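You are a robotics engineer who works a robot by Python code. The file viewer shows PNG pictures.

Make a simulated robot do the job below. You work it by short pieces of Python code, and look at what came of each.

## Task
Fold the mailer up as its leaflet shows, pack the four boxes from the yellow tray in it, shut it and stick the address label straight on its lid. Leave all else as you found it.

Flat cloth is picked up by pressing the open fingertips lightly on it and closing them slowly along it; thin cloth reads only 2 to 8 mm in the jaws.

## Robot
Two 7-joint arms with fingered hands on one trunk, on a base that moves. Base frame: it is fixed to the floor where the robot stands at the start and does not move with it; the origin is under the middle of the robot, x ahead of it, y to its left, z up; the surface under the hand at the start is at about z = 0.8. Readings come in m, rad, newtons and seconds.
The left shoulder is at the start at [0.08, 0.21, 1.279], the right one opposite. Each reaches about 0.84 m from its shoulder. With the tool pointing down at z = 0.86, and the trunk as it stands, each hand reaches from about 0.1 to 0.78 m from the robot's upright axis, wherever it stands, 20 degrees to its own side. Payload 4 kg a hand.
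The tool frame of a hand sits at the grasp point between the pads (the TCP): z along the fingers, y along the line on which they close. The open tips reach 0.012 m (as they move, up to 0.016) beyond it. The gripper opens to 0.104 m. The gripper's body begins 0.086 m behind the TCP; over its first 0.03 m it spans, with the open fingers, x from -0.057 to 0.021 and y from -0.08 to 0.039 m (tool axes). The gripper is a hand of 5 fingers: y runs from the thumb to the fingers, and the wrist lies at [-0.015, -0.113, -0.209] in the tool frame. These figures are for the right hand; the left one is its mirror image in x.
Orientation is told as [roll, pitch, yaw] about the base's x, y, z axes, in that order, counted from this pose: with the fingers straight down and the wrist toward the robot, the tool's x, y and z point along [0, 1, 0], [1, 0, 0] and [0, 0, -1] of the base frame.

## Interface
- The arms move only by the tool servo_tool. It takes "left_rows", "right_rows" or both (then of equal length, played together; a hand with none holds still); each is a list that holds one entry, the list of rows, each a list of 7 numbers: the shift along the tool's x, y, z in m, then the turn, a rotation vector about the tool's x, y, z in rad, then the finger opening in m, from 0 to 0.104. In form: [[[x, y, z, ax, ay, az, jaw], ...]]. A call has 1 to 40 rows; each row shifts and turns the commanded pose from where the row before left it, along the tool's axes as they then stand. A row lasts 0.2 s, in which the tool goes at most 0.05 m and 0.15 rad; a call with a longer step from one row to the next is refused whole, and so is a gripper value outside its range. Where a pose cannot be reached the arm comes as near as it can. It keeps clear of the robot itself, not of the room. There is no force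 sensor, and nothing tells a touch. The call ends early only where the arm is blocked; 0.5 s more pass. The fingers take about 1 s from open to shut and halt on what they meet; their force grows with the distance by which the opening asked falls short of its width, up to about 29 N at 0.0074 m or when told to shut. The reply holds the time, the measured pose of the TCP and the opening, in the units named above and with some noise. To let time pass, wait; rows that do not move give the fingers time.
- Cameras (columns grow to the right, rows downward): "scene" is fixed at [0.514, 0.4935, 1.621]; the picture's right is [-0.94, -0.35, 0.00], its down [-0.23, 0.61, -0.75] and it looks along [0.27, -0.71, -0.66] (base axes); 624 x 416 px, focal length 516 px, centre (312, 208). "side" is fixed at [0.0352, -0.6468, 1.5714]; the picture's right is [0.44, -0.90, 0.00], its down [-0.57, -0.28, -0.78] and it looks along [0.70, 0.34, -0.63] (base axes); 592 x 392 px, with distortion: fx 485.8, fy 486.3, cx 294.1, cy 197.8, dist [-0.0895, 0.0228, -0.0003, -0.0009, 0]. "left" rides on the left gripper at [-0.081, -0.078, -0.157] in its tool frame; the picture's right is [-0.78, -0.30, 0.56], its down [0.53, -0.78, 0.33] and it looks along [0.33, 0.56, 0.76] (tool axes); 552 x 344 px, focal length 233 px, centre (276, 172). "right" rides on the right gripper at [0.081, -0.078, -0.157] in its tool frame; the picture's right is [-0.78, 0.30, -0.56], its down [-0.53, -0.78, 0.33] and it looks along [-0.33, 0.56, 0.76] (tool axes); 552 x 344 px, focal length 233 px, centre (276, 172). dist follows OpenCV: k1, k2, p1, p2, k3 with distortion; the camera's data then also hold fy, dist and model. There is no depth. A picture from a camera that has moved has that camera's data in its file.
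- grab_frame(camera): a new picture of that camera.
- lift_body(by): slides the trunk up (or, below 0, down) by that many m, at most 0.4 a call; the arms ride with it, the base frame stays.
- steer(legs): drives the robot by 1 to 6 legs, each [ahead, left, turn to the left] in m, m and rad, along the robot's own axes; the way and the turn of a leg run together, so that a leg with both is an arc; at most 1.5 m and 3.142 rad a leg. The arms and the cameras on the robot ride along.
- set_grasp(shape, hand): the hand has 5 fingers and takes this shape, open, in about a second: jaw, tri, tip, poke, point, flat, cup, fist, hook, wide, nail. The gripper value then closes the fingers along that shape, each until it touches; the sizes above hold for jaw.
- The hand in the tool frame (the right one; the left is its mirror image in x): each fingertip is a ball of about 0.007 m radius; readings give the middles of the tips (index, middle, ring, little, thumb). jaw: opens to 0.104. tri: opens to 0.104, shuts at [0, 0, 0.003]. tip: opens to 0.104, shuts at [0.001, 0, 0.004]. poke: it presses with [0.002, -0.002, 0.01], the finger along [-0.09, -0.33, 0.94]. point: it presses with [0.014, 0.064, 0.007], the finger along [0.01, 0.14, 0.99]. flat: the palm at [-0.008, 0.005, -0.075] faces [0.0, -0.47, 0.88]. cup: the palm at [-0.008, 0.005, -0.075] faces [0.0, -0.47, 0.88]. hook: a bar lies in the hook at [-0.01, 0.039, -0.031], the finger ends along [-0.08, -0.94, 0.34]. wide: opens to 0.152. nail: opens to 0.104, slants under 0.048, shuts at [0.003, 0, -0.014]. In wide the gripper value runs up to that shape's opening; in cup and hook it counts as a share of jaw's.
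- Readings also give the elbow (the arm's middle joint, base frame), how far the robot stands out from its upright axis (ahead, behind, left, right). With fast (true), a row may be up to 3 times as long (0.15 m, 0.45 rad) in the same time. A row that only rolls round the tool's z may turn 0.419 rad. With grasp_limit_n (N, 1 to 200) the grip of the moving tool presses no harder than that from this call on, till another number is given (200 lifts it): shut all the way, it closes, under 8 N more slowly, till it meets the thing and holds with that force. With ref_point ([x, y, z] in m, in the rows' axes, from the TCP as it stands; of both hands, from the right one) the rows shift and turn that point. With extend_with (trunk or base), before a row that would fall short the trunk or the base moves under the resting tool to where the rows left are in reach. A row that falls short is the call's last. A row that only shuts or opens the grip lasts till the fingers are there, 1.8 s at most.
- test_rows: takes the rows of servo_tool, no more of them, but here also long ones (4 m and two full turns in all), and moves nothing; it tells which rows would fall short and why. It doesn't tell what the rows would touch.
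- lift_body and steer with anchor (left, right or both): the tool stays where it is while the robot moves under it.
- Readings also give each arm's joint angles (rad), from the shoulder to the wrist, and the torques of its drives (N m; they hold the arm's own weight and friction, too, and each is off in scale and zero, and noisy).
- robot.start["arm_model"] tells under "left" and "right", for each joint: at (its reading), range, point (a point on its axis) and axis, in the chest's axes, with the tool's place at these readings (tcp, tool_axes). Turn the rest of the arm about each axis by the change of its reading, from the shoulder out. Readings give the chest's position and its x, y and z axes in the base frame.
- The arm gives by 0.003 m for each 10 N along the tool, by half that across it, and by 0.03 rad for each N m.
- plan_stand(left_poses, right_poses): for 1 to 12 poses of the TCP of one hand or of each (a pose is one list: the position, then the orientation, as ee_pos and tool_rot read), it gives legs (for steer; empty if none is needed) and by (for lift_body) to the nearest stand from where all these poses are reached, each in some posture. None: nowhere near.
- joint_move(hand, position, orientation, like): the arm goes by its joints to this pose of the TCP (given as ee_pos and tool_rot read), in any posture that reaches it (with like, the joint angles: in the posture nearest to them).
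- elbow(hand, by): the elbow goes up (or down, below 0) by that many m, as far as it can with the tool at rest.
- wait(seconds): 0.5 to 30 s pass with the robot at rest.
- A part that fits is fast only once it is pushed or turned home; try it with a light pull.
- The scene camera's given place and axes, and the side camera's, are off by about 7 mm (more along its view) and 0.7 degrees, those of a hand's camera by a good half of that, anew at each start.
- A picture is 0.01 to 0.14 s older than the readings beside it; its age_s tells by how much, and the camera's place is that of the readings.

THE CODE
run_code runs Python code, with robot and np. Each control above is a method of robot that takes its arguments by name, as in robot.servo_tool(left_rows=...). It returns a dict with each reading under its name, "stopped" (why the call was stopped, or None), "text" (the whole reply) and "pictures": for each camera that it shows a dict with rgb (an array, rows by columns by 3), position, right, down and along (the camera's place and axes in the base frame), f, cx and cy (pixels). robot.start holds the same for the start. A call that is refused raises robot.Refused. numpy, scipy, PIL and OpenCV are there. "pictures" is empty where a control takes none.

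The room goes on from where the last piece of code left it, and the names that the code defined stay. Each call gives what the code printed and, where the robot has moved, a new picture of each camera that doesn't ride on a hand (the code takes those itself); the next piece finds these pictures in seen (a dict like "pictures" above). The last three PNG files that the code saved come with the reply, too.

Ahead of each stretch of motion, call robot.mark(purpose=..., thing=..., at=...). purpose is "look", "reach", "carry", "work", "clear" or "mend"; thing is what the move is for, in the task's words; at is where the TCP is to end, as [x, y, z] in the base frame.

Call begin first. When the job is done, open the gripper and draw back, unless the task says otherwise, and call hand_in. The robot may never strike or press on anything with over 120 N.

Request:
begin()

```text
The code runs in /workdir/runs/start0.
clock: 0.0
left_ee_pos: [0.4934, -0.0266, 1.0957]
left_tool_rot: [0.002, 0.001, 0.0]
left_finger_gap: 0.1037
left_shape: jaw
left_fingertips: [[-0.0058, 0.0578, 0.0027], [0.0108, 0.0589, 0.0038], [0.0275, 0.06, -0.0003], [0.0428, 0.0565, -0.019], [0.0, -0.0591, 0.0024]]
left_joint angles: [-0.801, 0.819, 0.22, 1.679, -0.532, -1.861, 0.284]
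left_joint torques: [-0.03, 7.48, -1.42, 5.53, -0.4, 0.91, -0.06]
left_elbow: [0.2212, 0.0599, 1.0616]
right_ee_pos: [0.311, -0.4457, 0.9971]
right_tool_rot: [0.001, 0.002, 0.001]
right_finger_gap: 0.1036
right_shape: jaw
right_fingertips: [[0.006, 0.0573, 0.003], [-0.0109, 0.0591, 0.0042], [-0.0276, 0.059, 0.0004], [-0.0426, 0.0568, -0.0195], [-0.0002, -0.0588, 0.0021]]
right_joint angles: [0.723, 0.333, 0.473, 2.026, 0.496, -2.012, -0.906]
right_joint torques: [-0.55, 7.18, -0.04, 4.01, 0.56, 0.52, 0.04]
right_elbow: [0.1468, -0.2554, 0.989]
trunk travel left (down, up): [-0.654, 0.186]
robot x, y, heading: [0.0035, -0.0028, -0.004]
stands out: [0.569, 0.27, 0.3, 0.51]
chest position: [0.0022, -0.0019, 1.2789]
chest axes: [[1.0, 0.0, -0.002], [0.0, 1.0, 0.0013], [0.002, -0.0013, 1.0]]
at 0 s; pictures: scene, side
```

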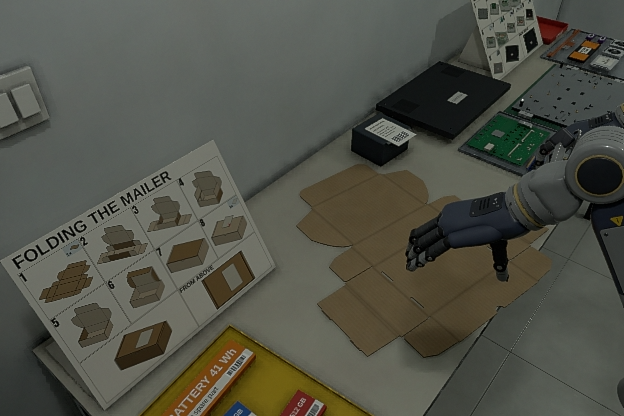

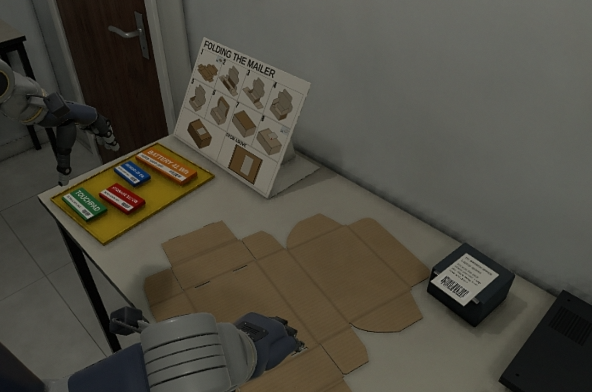

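```python
import numpy as np, cv2, json
from PIL import Image
print(robot.start.keys())
for k,v in robot.start.items():
    if k not in ('pictures','text'): print(k, v)
def save(img,name,scale=1,gain=1.0):
    a=np.clip(np.asarray(img).astype(float)*gain,0,255).astype(np.uint8)
    if scale!=1: a=cv2.resize(a,None,fx=scale,fy=scale,interpolation=cv2.INTER_CUBIC)
    Image.fromarray(a).save(name)
P={}
for c in ['scene','side','left','right']:
    r=robot.grab_frame(camera=c)
    P[c]=r['pictures'][c]
    print(c,{k:v for k,v in P[c].items() if k!='rgb'})
save(P['scene']['rgb'],'scene.png',2.5,1.6)
save(P['left']['rgb'],'left.png',2.5,1.4)
save(P['right']['rgb'],'right.png',2.5,1.4)
```

```text
dict_keys(['stopped', 'text', 'clock', 'left_ee_pos', 'left_tool_rot', 'left_finger_gap', 'left_shape', 'left_fingertips', 'left_joint angles', 'left_joint torques', 'left_elbow', 'right_ee_pos', 'right_tool_rot', 'right_finger_gap', 'right_shape', 'right_fingertips', 'right_joint angles', 'right_joint torques', 'right_elbow', 'trunk travel left (down, up)', 'robot x, y, heading', 'stands out', 'chest position', 'chest axes', 'pictures', 'arm_model'])
stopped None
clock 0.0
left_ee_pos [0.4934, -0.0266, 1.0957]
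left_tool_rot [0.002, 0.001, 0.0]
left_finger_gap 0.1037
left_shape jaw
left_fingertips [[-0.0058, 0.0578, 0.0027], [0.0108, 0.0589, 0.0038], [0.0275, 0.06, -0.0003], [0.0428, 0.0565, -0.019], [0.0, -0.0591, 0.0024]]
left_joint angles [-0.801, 0.819, 0.22, 1.679, -0.532, -1.861, 0.284]
left_joint torques [-0.03, 7.48, -1.42, 5.53, -0.4, 0.91, -0.06]
left_elbow [0.2212, 0.0599, 1.0616]
right_ee_pos [0.311, -0.4457, 0.9971]
right_tool_rot [0.001, 0.002, 0.001]
right_finger_gap 0.1036
right_shape jaw
right_fingertips [[0.006, 0.0573, 0.003], [-0.0109, 0.0591, 0.0042], [-0.0276, 0.059, 0.0004], [-0.0426, 0.0568, -0.0195], [-0.0002, -0.0588, 0.0021]]
right_joint angles [0.723, 0.333, 0.473, 2.026, 0.496, -2.012, -0.906]
right_joint torques [-0.55, 7.18, -0.04, 4.01, 0.56, 0.52, 0.04]
right_elbow [0.1468, -0.2554, 0.989]
trunk travel left (down, up) [-0.654, 0.186]
robot x, y, heading [0.0035, -0.0028, -0.004]
stands out [0.569, 0.27, 0.3, 0.51]
chest position [0.0022, -0.0019, 1.2789]
chest axes [[1.0, 0.0, -0.002], [0.0, 1.0, 0.0013], [0.002, -0.0013, 1.0]]
arm_model {'left': {'at': [-0.80076, 0.81804, 0.21921, 1.67866, -0.53215, -1.86, 0.28501], 'range': [[-1.8675, 1.8675], [-1.15192, 2.16421], [-2.56563, 2.56563], [0.03491, 2.56563], [-2.86234, 2.86234], [-2.00713, 2.00713], [-3.00197, 3.00197]], 'point': [[0.0773, 0.2118, 0.07], [0.0775, 0.2117, 0.0], [0.1233, 0.1644, -0.0614], [0.2179, 0.0608, -0.2189], [0.2603, 0.0462, -0.1317], [0.3747, -0.0086, 0.0281], [0.417, -0.0086, -0.0277]], 'axis': [[-0.002, 0.0013, 1.0], [-0.7179, -0.6962, -0.0005], [-0.5094, 0.5248, 0.6819], [-0.5975, -0.786, 0.1586], [-0.5608, 0.2682, -0.7833], [-0.224, -0.9599, -0.1683], [-0.604, 0.0012, 0.797]], 'slides': [False, False, False, False, False, False, False], 'tcp': [0.4887, -0.0239, -0.1808],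 'tool_axes': [[0.0, 1.0, -0.0016], [1.0, 0.0, 0.0028], [0.0028, -0.0016, -1.0]]}, 'right': {'at': [0.72257, 0.33318, 0.47333, 2.02633, 0.4962, -2.01202, -0.90513], 'range': [[-1.8675, 1.8675], [-1.15192, 2.16421], [-2.56563, 2.56563], [0.03491, 2.56563], [-2.86234, 2.86234], [-2.00713, 2.00713], [-3.00197, 3.00197]], 'point': [[0.0773, -0.2082, 0.0705], [0.0775, -0.2083, 0.0005], [0.0997, -0.2279, -0.0845], [0.145, -0.2556, -0.2886], [0.1556, -0.312, -0.2091], [0.1937, -0.457, -0.0707], [0.2359, -0.4571, -0.1265]], 'axis': [[0.002, -0.0013, -1.0], [-0.6614, -0.7501, -0.0003], [0.2471, -0.2175, -0.9443], [-0.9115, -0.3828, -0.1504], [0.1865, -0.7106, 0.6785], [-0.6271, -0.6177, -0.4746], [0.6042, -0.0012, -0.7968]], 'slides': [False, False, False, False, False, False, False], 'tcp': [0.3078, -0.4423, -0.2796], 'tool_axes': [[0.0005, 1.0, -0.0011], [1.0, -0.0005, 0.003], [0.003, -0.0011, -1.0]]}}
scene {'position': array([0.514 , 0.4935, 1.621 ]), 'right': array([-0.9359, -0.3523,  0.    ]), 'down': array([-0.2315,  0.615 , -0.7538]), 'along': array([ 0.2656, -0.7055, -0.6571]), 'f': 516.2, 'cx': 312.0, 'cy': 208.0, 'age_s': 0.064}
side {'position': array([ 0.0352, -0.6468,  1.5714]), 'right': array([ 0.4411, -0.8975,  0.    ]), 'down': array([-0.5656, -0.278 , -0.7764]), 'along': array([ 0.6968,  0.3425, -0.6303]), 'f': 485.8, 'cx': 294.1, 'cy': 197.8, 'fy': 486.3, 'dist': array([-0.0895,  0.0228, -0.0003, -0.0009,  0.    ]), 'model': 'radial', 'age_s': 0.059}
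left {'position': array([ 0.4153, -0.1081,  1.2535]), 'right': array([-0.2972, -0.776 , -0.5564]), 'down': array([-0.7769,  0.5352, -0.3316]), 'along': array([ 0.5551,  0.3336, -0.7619]), 'f': 233.2, 'cx': 276.0, 'cy': 172.0, 'age_s': 0.041}
right {'position': array([ 0.235 , -0.3637,  1.1529]), 'right': array([ 0.298, -0.776,  0.556]), 'down': array([-0.7768, -0.5356, -0.3312]), 'along': array([ 0.5548, -0.3332, -0.7624]), 'f': 233.2, 'cx': 276.0, 'cy': 172.0, 'age_s': 0.043}
at 0 s; pictures: scene.png, left.png, right.png
```

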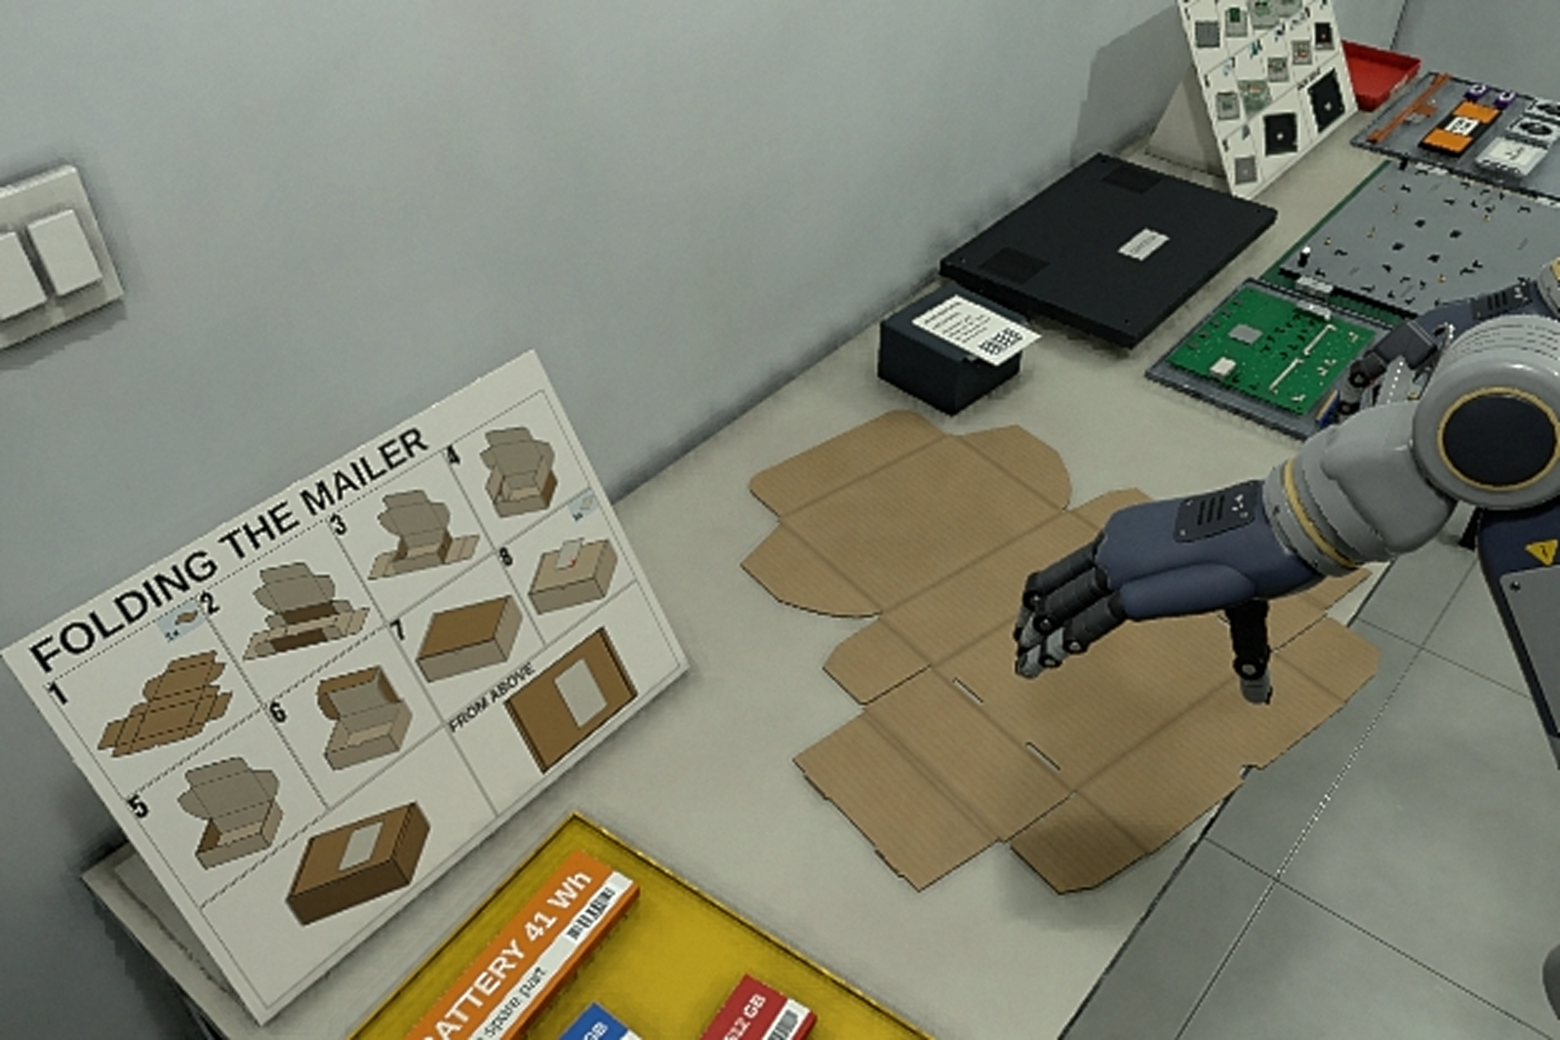

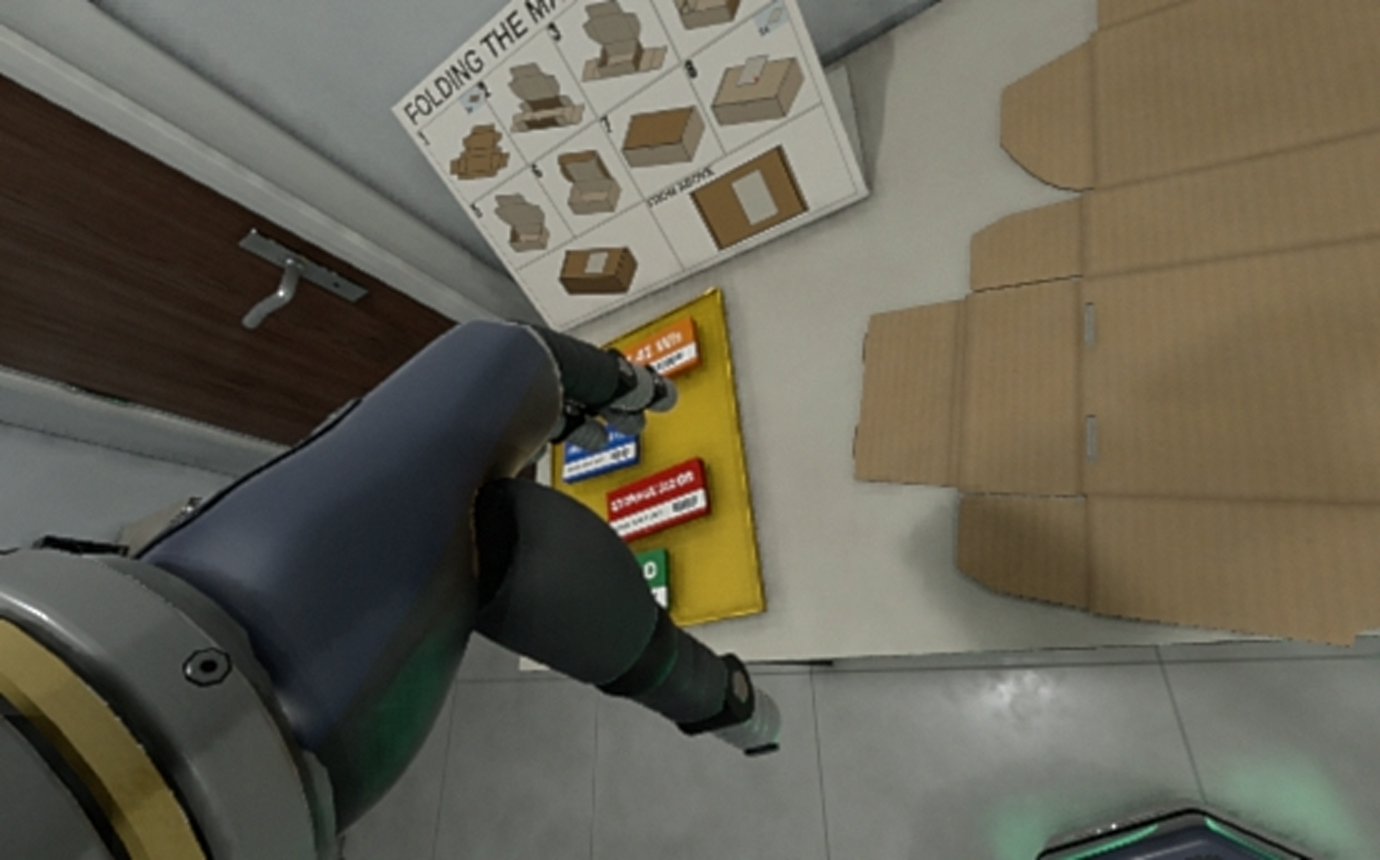

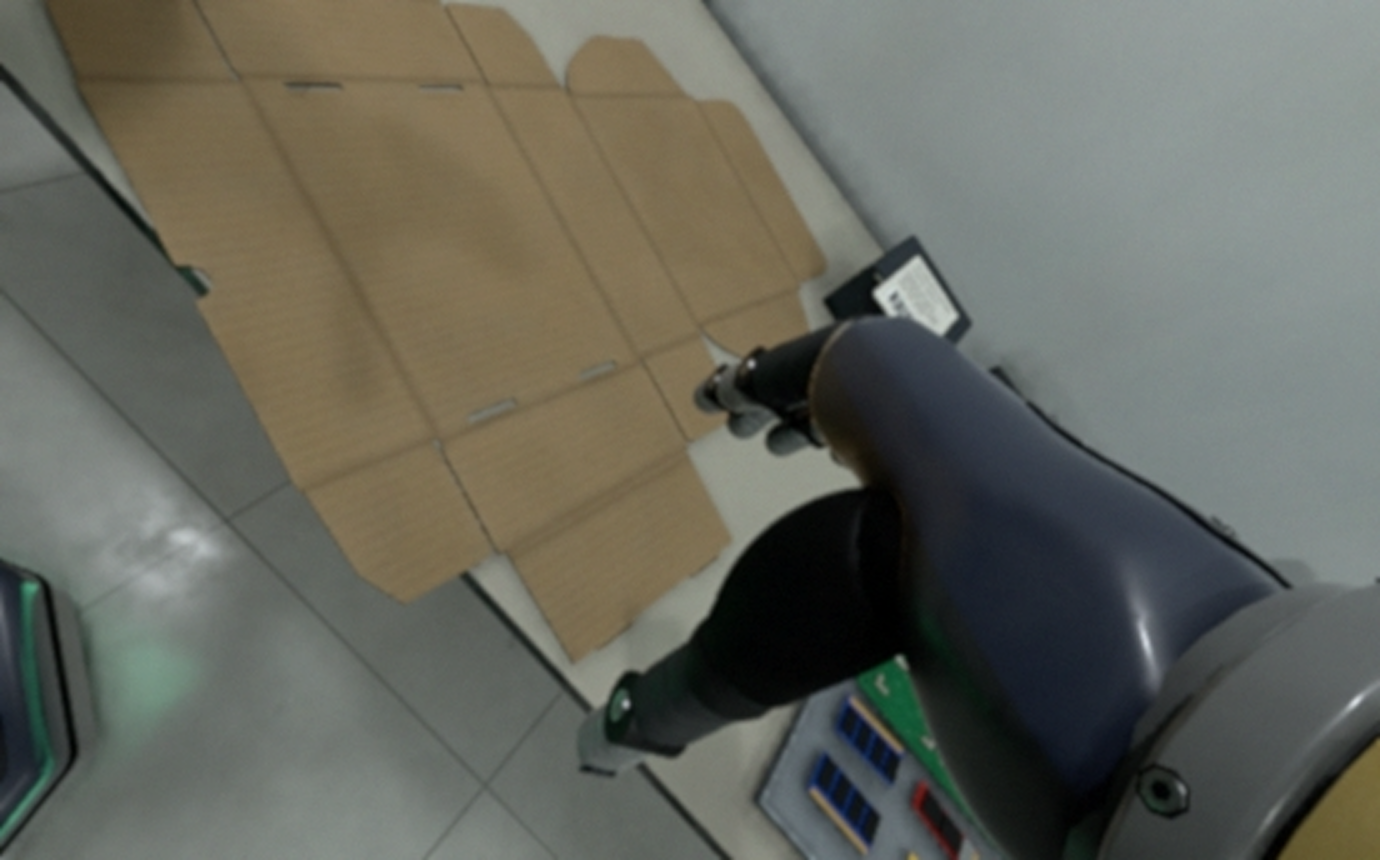

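```python
def avg(c,n=8):
    fr=[]
    for i in range(n):
        p=robot.grab_frame(camera=c)['pictures'][c]
        fr.append(p['rgb'].astype(float))
    p=dict(p); p['rgb']=np.mean(fr,0)
    return p
P0={c:avg(c,10) for c in ['scene','side','left','right']}
src=np.float32([[2,652],[533,349],[690,668],[263,1024]])/2.5-0.3
W,H=1600,1200
dst=np.float32([[0,0],[W,0],[W,H],[0,H]])
M=cv2.getPerspectiveTransform(src,dst)
im=cv2.warpPerspective(P0['scene']['rgb'].astype(np.float32),M,(W,H),flags=cv2.INTER_LANCZOS4)
save(im,'leaf.png',1,2.0)
save(P0['side']['rgb'],'side.png',2.7,1.6)
print(robot.grab_frame(camera='side')['clock'] if 'clock' in robot.grab_frame(camera='side') else '')
```

```text
at 0 s; pictures: leaf.png, side.png
```

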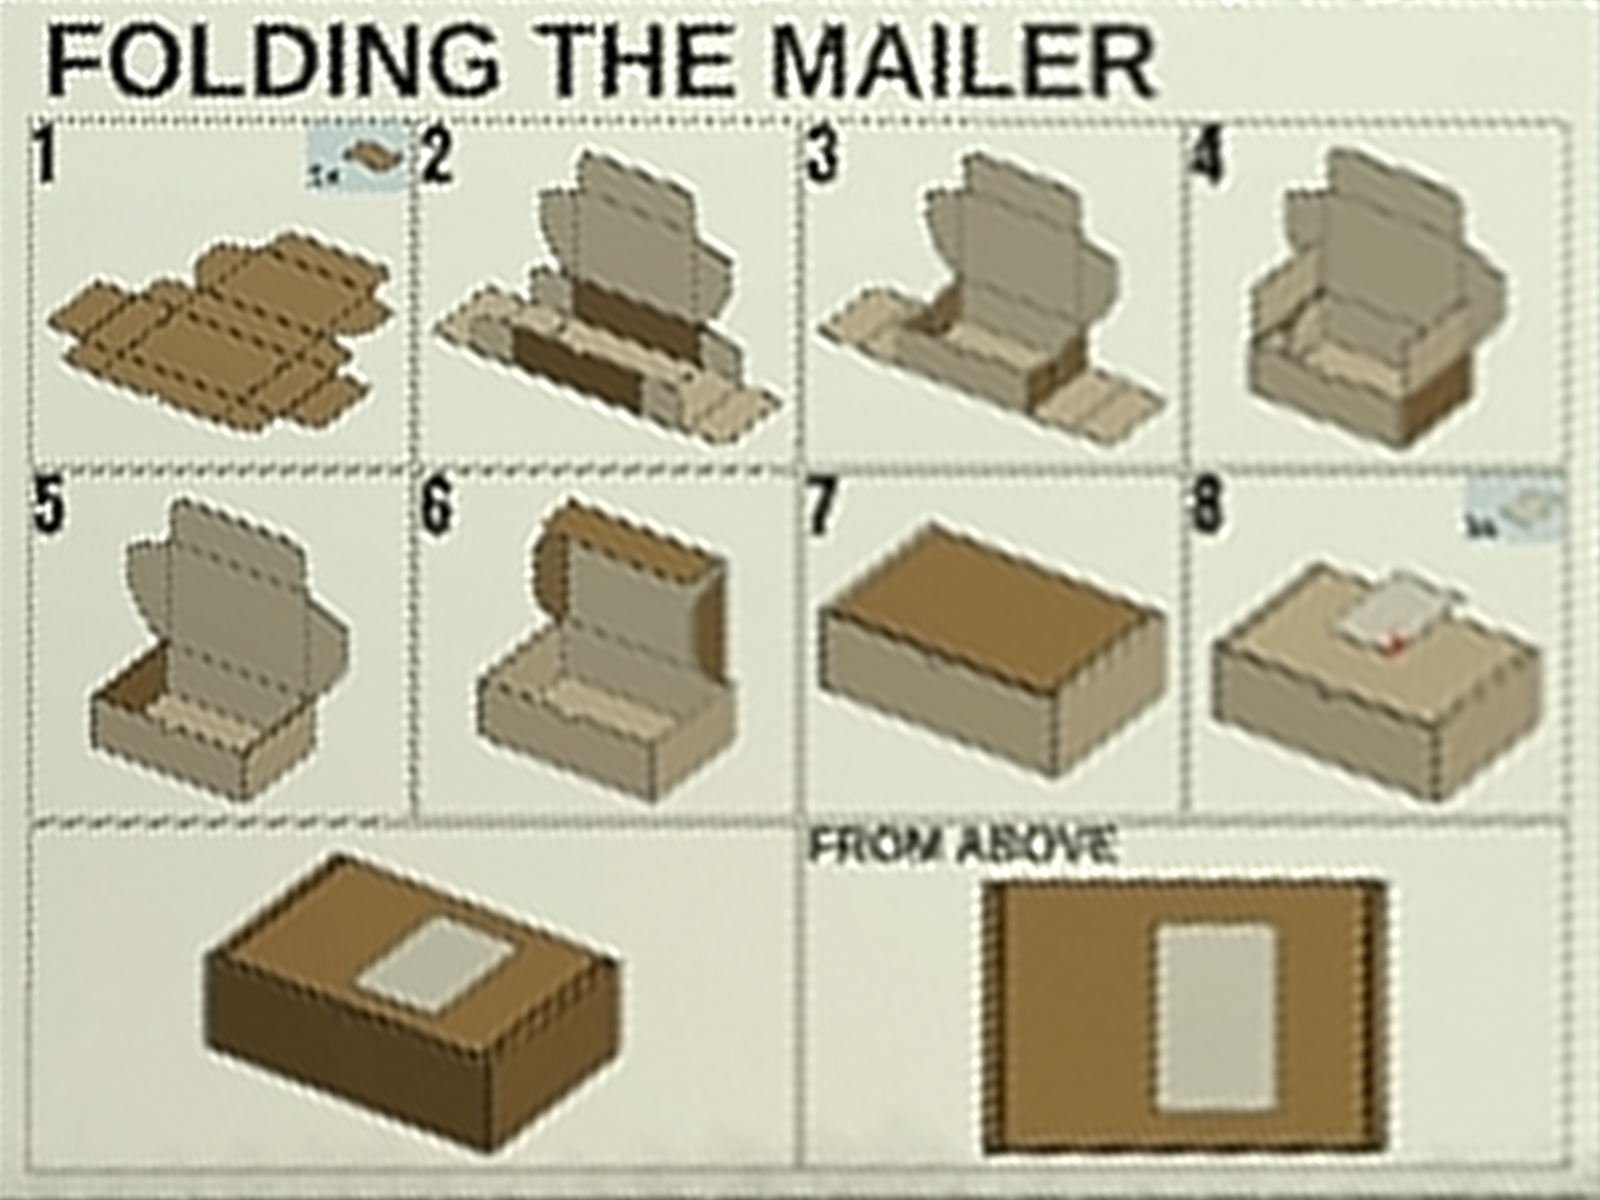

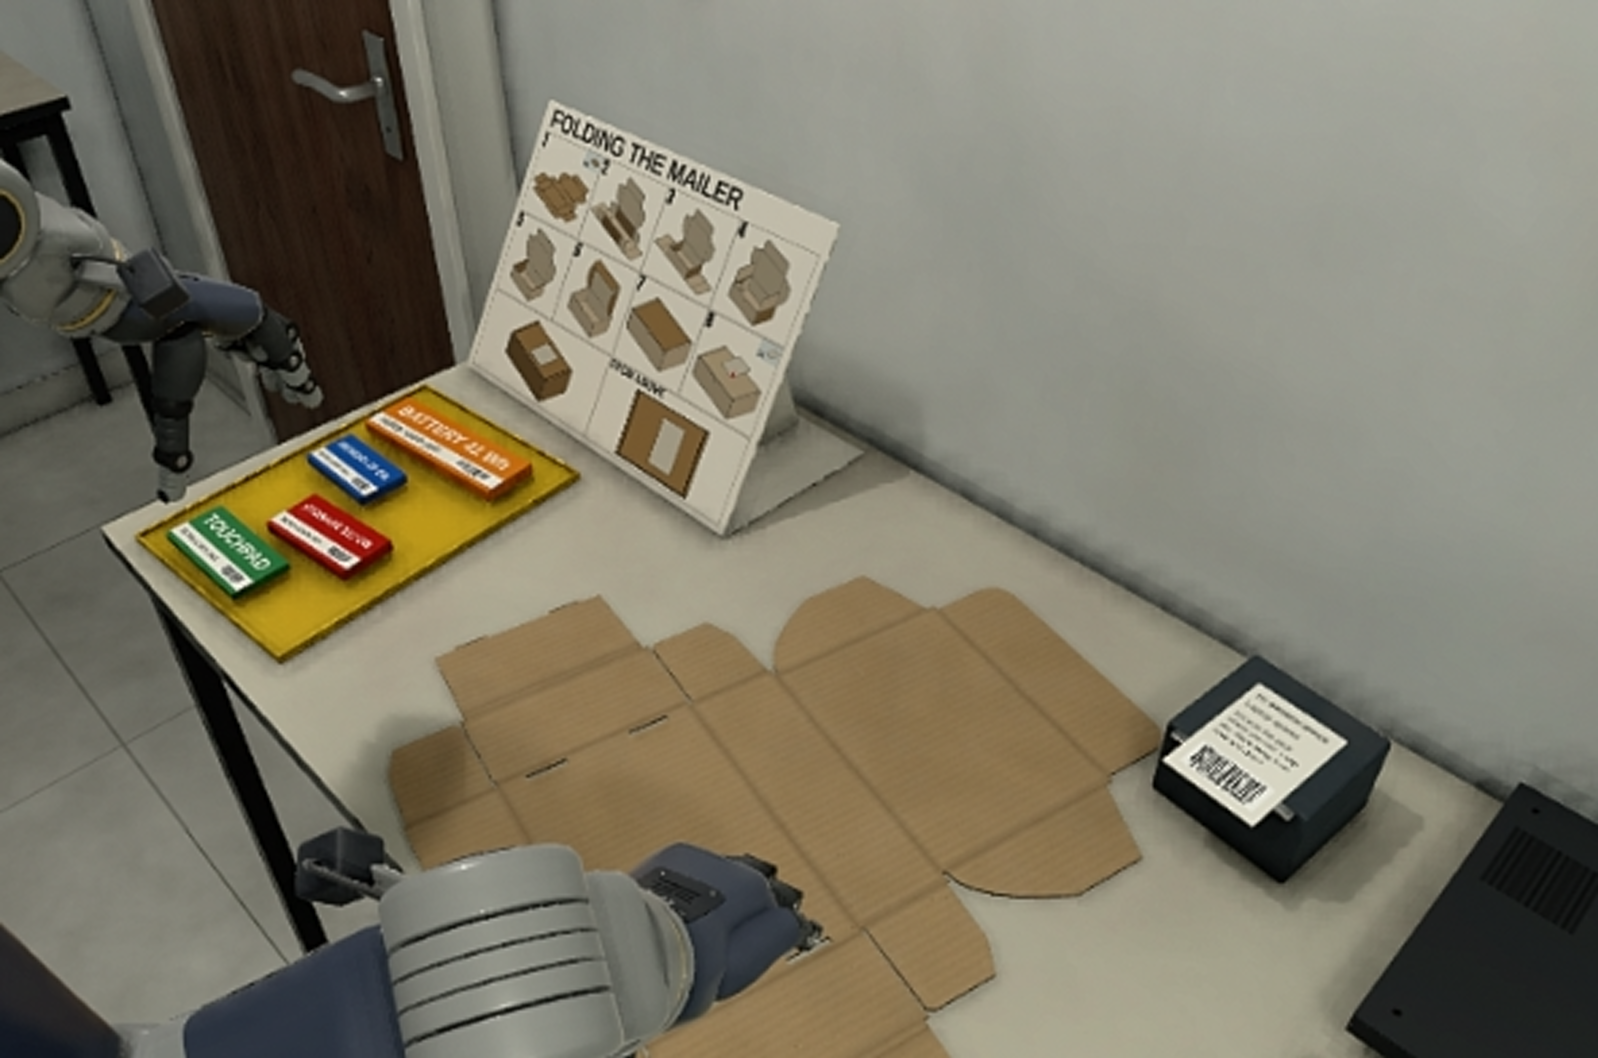

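```python
from scipy.spatial.transform import Rotation as Rot
def camR(p): return np.array([p['right'],p['down'],p['along']],float)
def proj(p,X):
    X=np.asarray(X,float); q=(X-p['position'])@camR(p).T
    x=q[...,0]/q[...,2]; y=q[...,1]/q[...,2]
    if 'dist' in p and p['dist'] is not None:
        k1,k2,p1,p2,k3=p['dist']; r2=x*x+y*y; f=1+k1*r2+k2*r2**2+k3*r2**3
        x,y=x*f+2*p1*x*y+p2*(r2+2*x*x), y*f+p1*(r2+2*y*y)+2*p2*x*y
    return np.stack([p['f']*x+p['cx'],p.get('fy',p['f'])*y+p['cy']],-1)
def ray(p,uv):
    u,v=uv; x=(u-p['cx'])/p['f']; y=(v-p['cy'])/p.get('fy',p['f'])
    if 'dist' in p and p['dist'] is not None:
        k1,k2,p1,p2,k3=p['dist']; x0,y0=x,y
        for i in range(20):
            r2=x*x+y*y; f=1+k1*r2+k2*r2**2+k3*r2**3
            x=(x0-(2*p1*x*y+p2*(r2+2*x*x)))/f; y=(y0-(p1*(r2+2*y*y)+2*p2*x*y))/f
    d=np.array([x,y,1.])@camR(p); return d/np.linalg.norm(d)
def onz(p,uv,z):
    d=ray(p,uv); return p['position']+d*(z-p['position'][2])/d[2]
def tri(obs):
    A=np.zeros((3,3)); b=np.zeros(3)
    for p,uv in obs:
        d=ray(p,uv); Mx=np.eye(3)-np.outer(d,d); A+=Mx; b+=Mx@p['position']
    X=np.linalg.solve(A,b)
    return X,[float(np.linalg.norm(np.cross(X-p['position'],ray(p,uv)))) for p,uv in obs]
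def top(p,z,x0,x1,y0,y1,res=0.0005,gain=1.5,grid=0.05,name=None):
    # image up = +x, left = +y
    xs=np.arange(x1,x0,-res); ys=np.arange(y1,y0,-res)
    X,Y=np.meshgrid(xs,ys,indexing='ij')
    pts=np.stack([X,Y,np.full_like(X,z)],-1)
    uv=proj(p,pts).astype(np.float32)-0.5
    im=cv2.remap(np.asarray(p['rgb'],np.float32),uv[...,0],uv[...,1],cv2.INTER_CUBIC)
    im[((pts-p['position'])@p['along'])<0.01]=0
    im=np.clip(im*gain,0,255).astype(np.uint8).copy()
    if grid:
        for x in np.arange(np.ceil(x0/grid)*grid,x1,grid):
            r=int(round((x1-x)/res)); cv2.putText(im,'%.2f'%x,(2,r),0,0.45,(0,255,255),1)
            for y in np.arange(np.ceil(y0/grid)*grid,y1,grid):
                c=int(round((y1-y)/res)); cv2.drawMarker(im,(c,r),(0,255,255),0,7,1)
        for y in np.arange(np.ceil(y0/grid)*grid,y1,grid):
            c=int(round((y1-y)/res)); cv2.putText(im,'%.2f'%y,(c-15,12),0,0.45,(0,255,255),1)
    if name: Image.fromarray(im).save(name)
    return im
pts={
 'innerL_front':{'scene':(919,891),'side':(436,658),'left':(853,479)},
 'innerL_back':{'scene':(794,760),'side':(598,596),'left':(871,314)},
 'floorFL':{'scene':(1075,793),'side':(497,783),'left':(1087,497),'right':(240,79)},
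 'floorBL':{'scene':(932,665),'side':(693,701),'left':(1083,277),'right':(491,87)},
 'lidBL':{'scene':(779,521),'side':(934,608),'left':(1097,33),'right':(697,99)},
 'lidBR':{'scene':(951,434),'side':(1108,777),'right':(799,286)},
 'lidFR':{'scene':(1069,510),'side':(948,875),'right':(703,331)},
 'trayBR':{'scene':(575,812),'side':(579,475),'left':(719,288)},
}
sc={'scene':2.5,'side':2.7,'left':2.5,'right':2.5}
for k,o in pts.items():
    X,e=tri([(P0[c],np.array(uv)/sc[c]) for c,uv in o.items()]); print(k,X.round(4),np.round(e,4))
```

```text
innerL_front [ 0.6055 -0.0334  0.8062] [0.0013 0.0026 0.0026]
innerL_back [ 0.7309 -0.1146  0.8062] [0.0002 0.0021 0.002 ]
floorFL [ 0.5152 -0.1593  0.8055] [0.0023 0.0013 0.0006 0.003 ]
floorBL [ 0.6554 -0.2505  0.8044] [0.0018 0.001  0.0015 0.0012]
lidBL [ 0.8445 -0.3855  0.8041] [0.0026 0.0016 0.0028 0.0028]
lidBR [ 0.7252 -0.5743  0.803 ] [0.0008 0.0014 0.0019]
lidFR [ 0.5868 -0.4959  0.8036] [0.0008 0.0018 0.0021]
trayBR [ 0.8672 -0.0053  0.812 ] [0.0004 0.0022 0.0018]
at 0 s; pictures: none, as the robot has not moved
```

```python
for c in ['scene','side','right']:
    top(P0[c],0.804,0.2,1.0,-0.8,0.1,res=0.0007,name='top_%s.png'%c,gain=1.6 if c!='right' else 1.3)
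```

```text
at 0 s; pictures: top_scene.png, top_side.png, top_right.png
```

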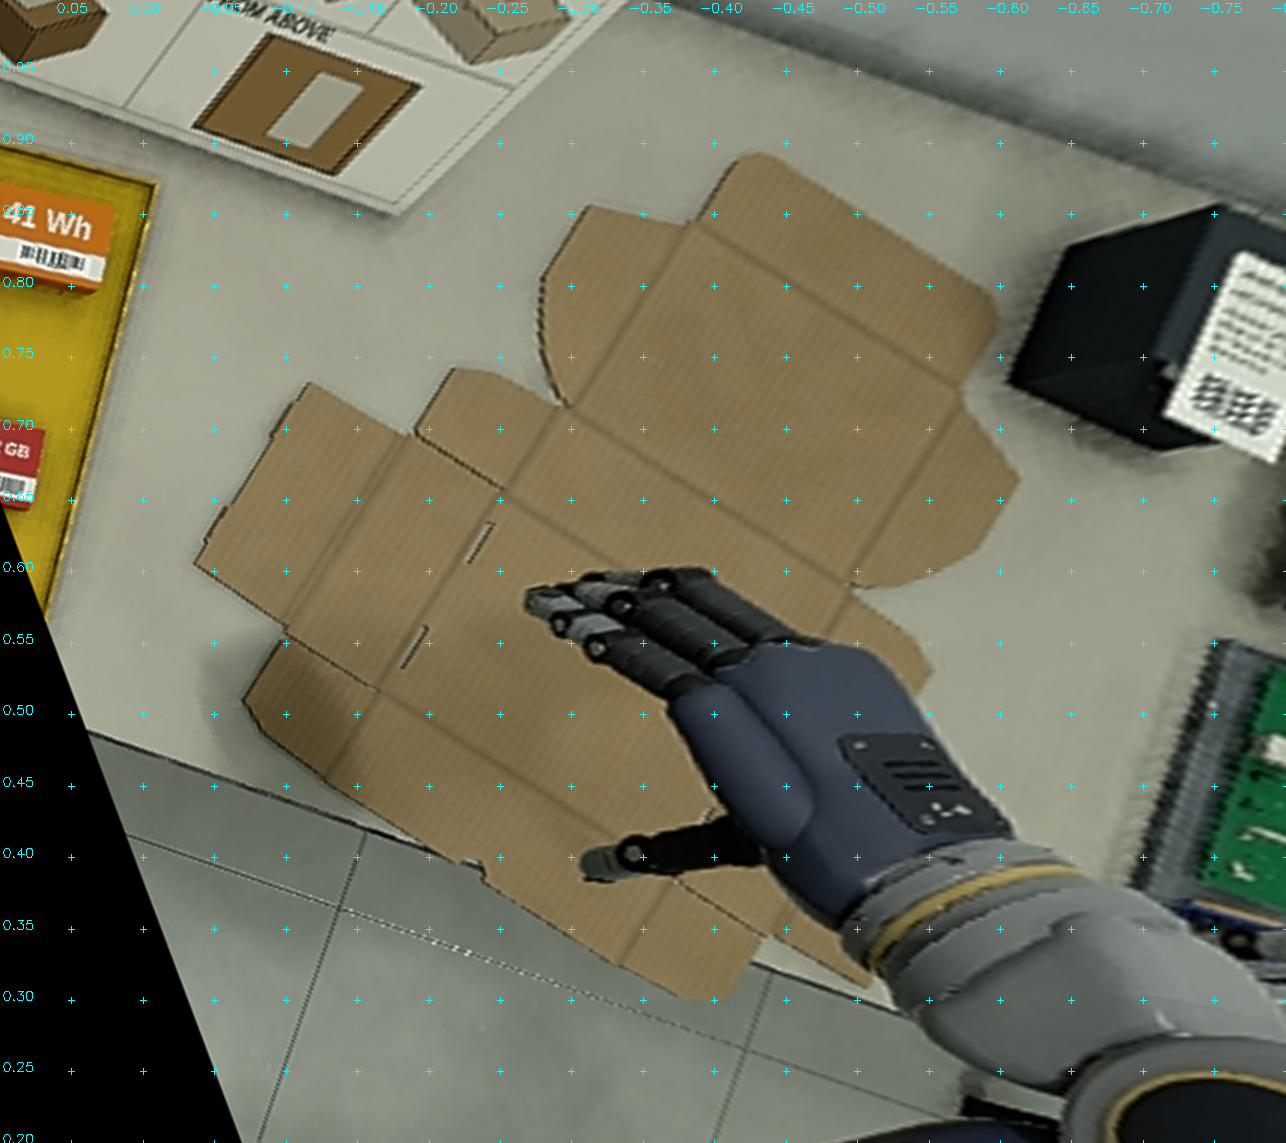

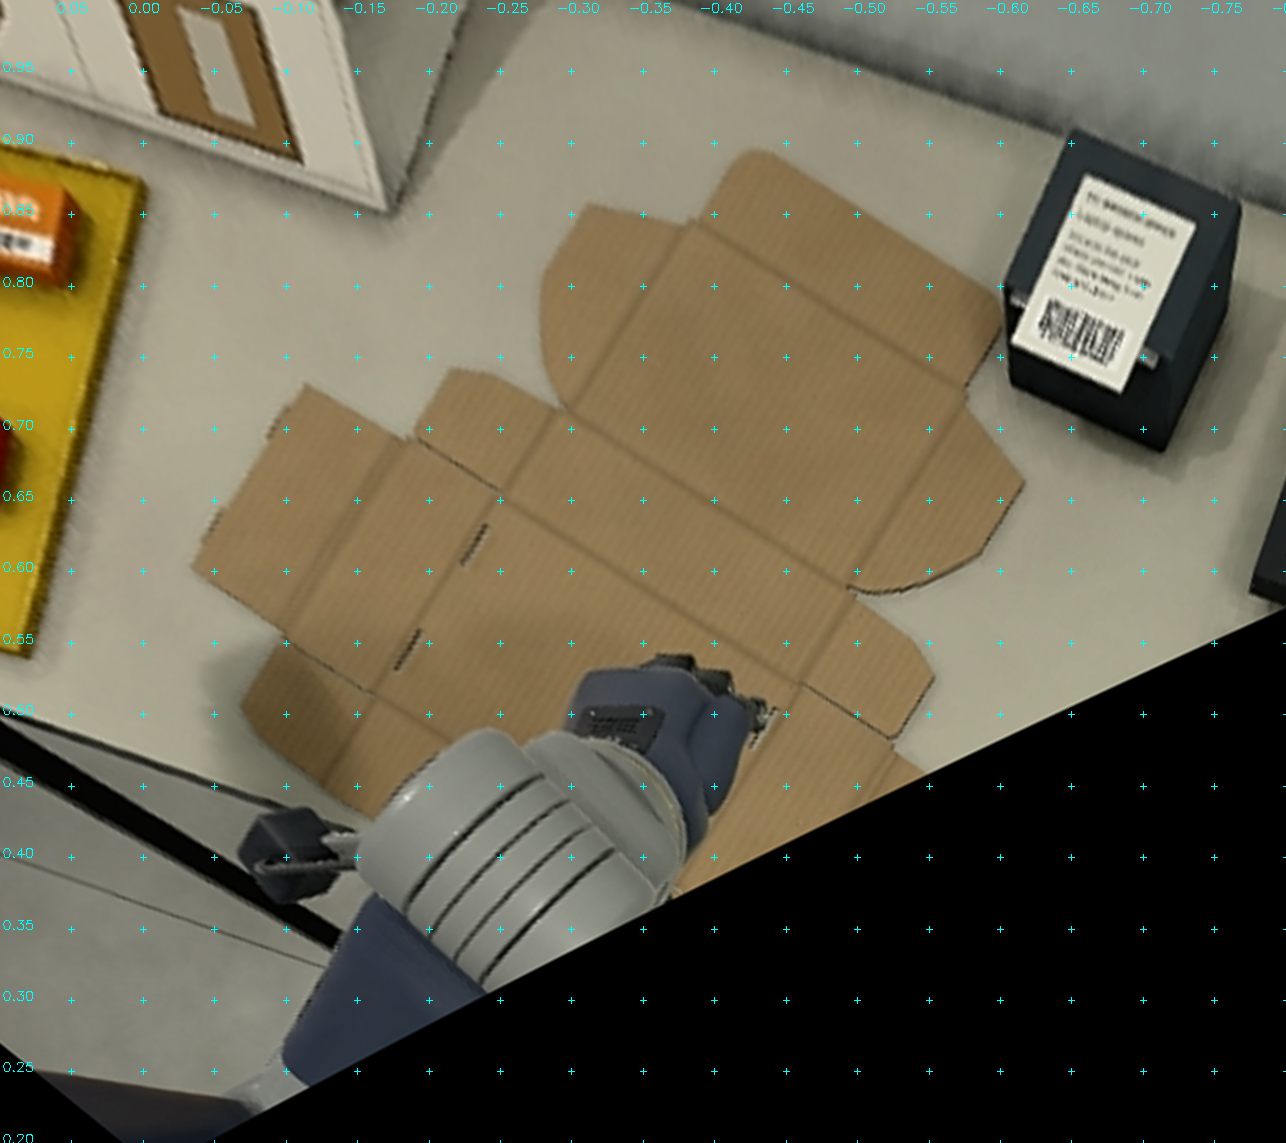

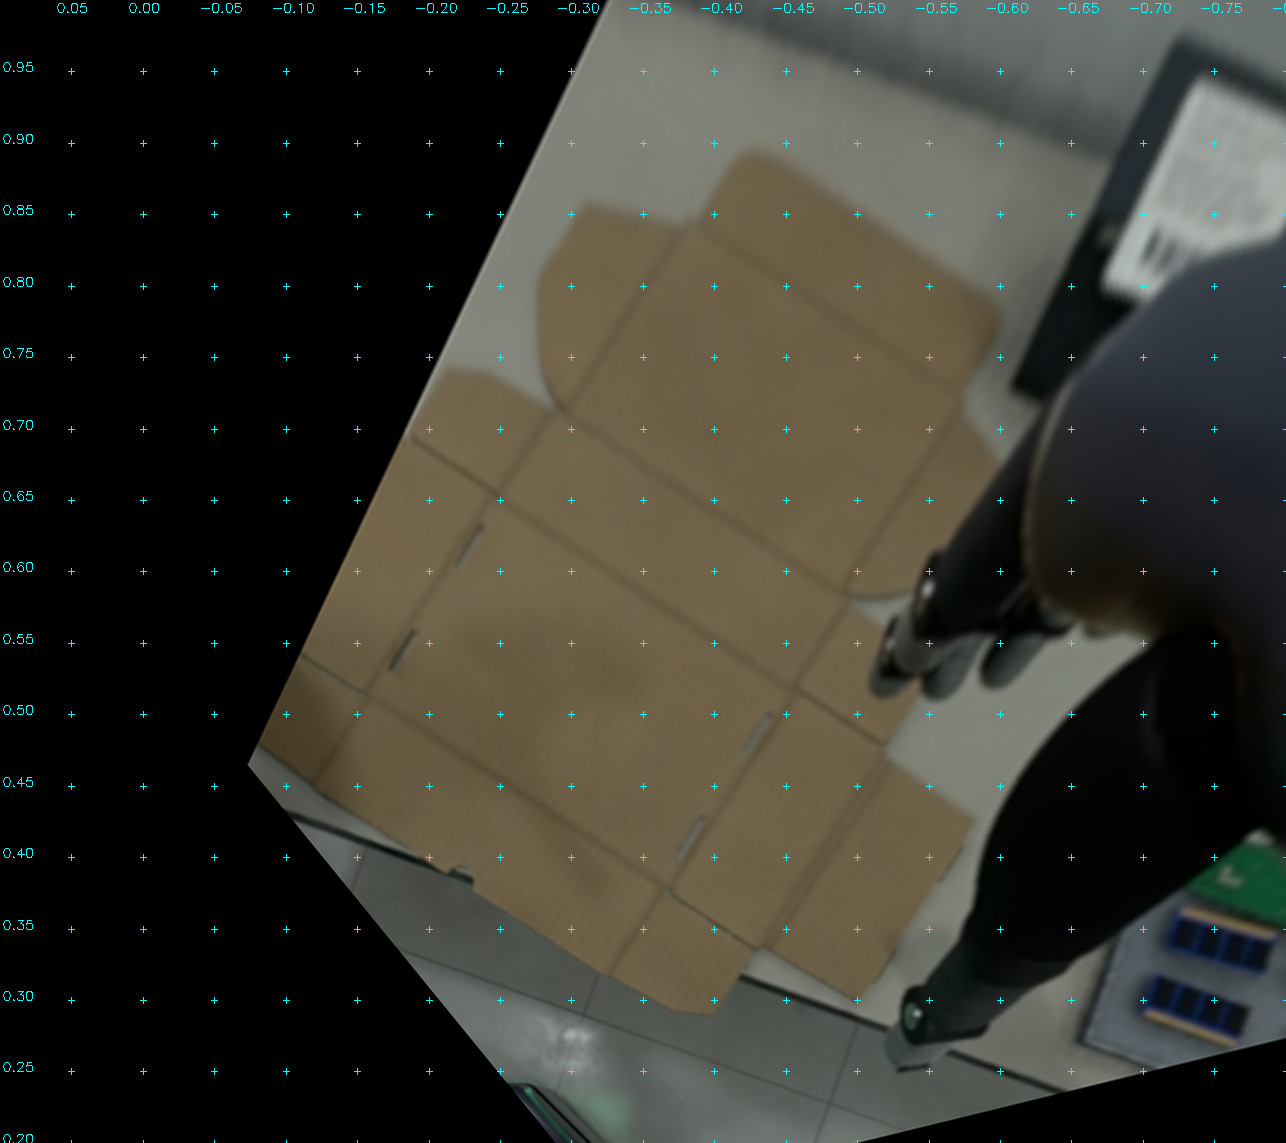

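```python
class Frame:
    def __init__(s,x,y,yaw,z=0.0):
        s.o=np.array([x,y,z]); s.yaw=yaw; s.R=Rot.from_euler('z',yaw).as_matrix()
    def w(s,p): return np.asarray(p,float)@s.R.T+s.o
    def l(s,P): return (np.asarray(P,float)-s.o)@s.R
B=Frame(0.517,-0.309,np.radians(-33.0))
def topF(p,F,z,x0,x1,y0,y1,res=0.0005,gain=1.5,grid=0.02,name=None,lab=2):
    xs=x1-res*np.arange(int(round((x1-x0)/res))); ys=y1-res*np.arange(int(round((y1-y0)/res)))
    X,Y=np.meshgrid(xs,ys,indexing='ij')
    pts=F.w(np.stack([X,Y,np.full_like(X,z)],-1))
    uv=proj(p,pts).astype(np.float32)-0.5
    im=cv2.remap(np.asarray(p['rgb'],np.float32),uv[...,0],uv[...,1],cv2.INTER_CUBIC)
    im[((pts-p['position'])@p['along'])<0.01]=0
    im=np.clip(im*gain,0,255).astype(np.uint8).copy()
    if grid:
        for i in range(int(np.ceil(x0/grid)),int(np.floor(x1/grid))+1):
            x=i*grid; r=int(round((x1-x)/res))
            if i%lab==0: cv2.putText(im,'%d'%round(x*1000),(2,r+4),0,0.45,(0,255,255),1)
            for j in range(int(np.ceil(y0/grid)),int(np.floor(y1/grid))+1):
                c=int(round((y1-j*grid)/res)); cv2.drawMarker(im,(c,r),(0,255,255),0,5,1)
        for j in range(int(np.ceil(y0/grid)),int(np.floor(y1/grid))+1):
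            c=int(round((y1-j*grid)/res))
            if j%lab==0: cv2.putText(im,'%d'%round(j*grid*1000),(c-15,12),0,0.45,(0,255,255),1)
    if name: Image.fromarray(im).save(name)
    return im
for c in ['side','left','right']:
    topF(P0[c],B,0.804,-0.2,0.42,-0.32,0.32,res=0.0005,name='top_%s.png'%c,gain=1.6 if c=='side' else 1.3)
```

```text
at 0 s; pictures: top_side.png, top_left.png, top_right.png
```

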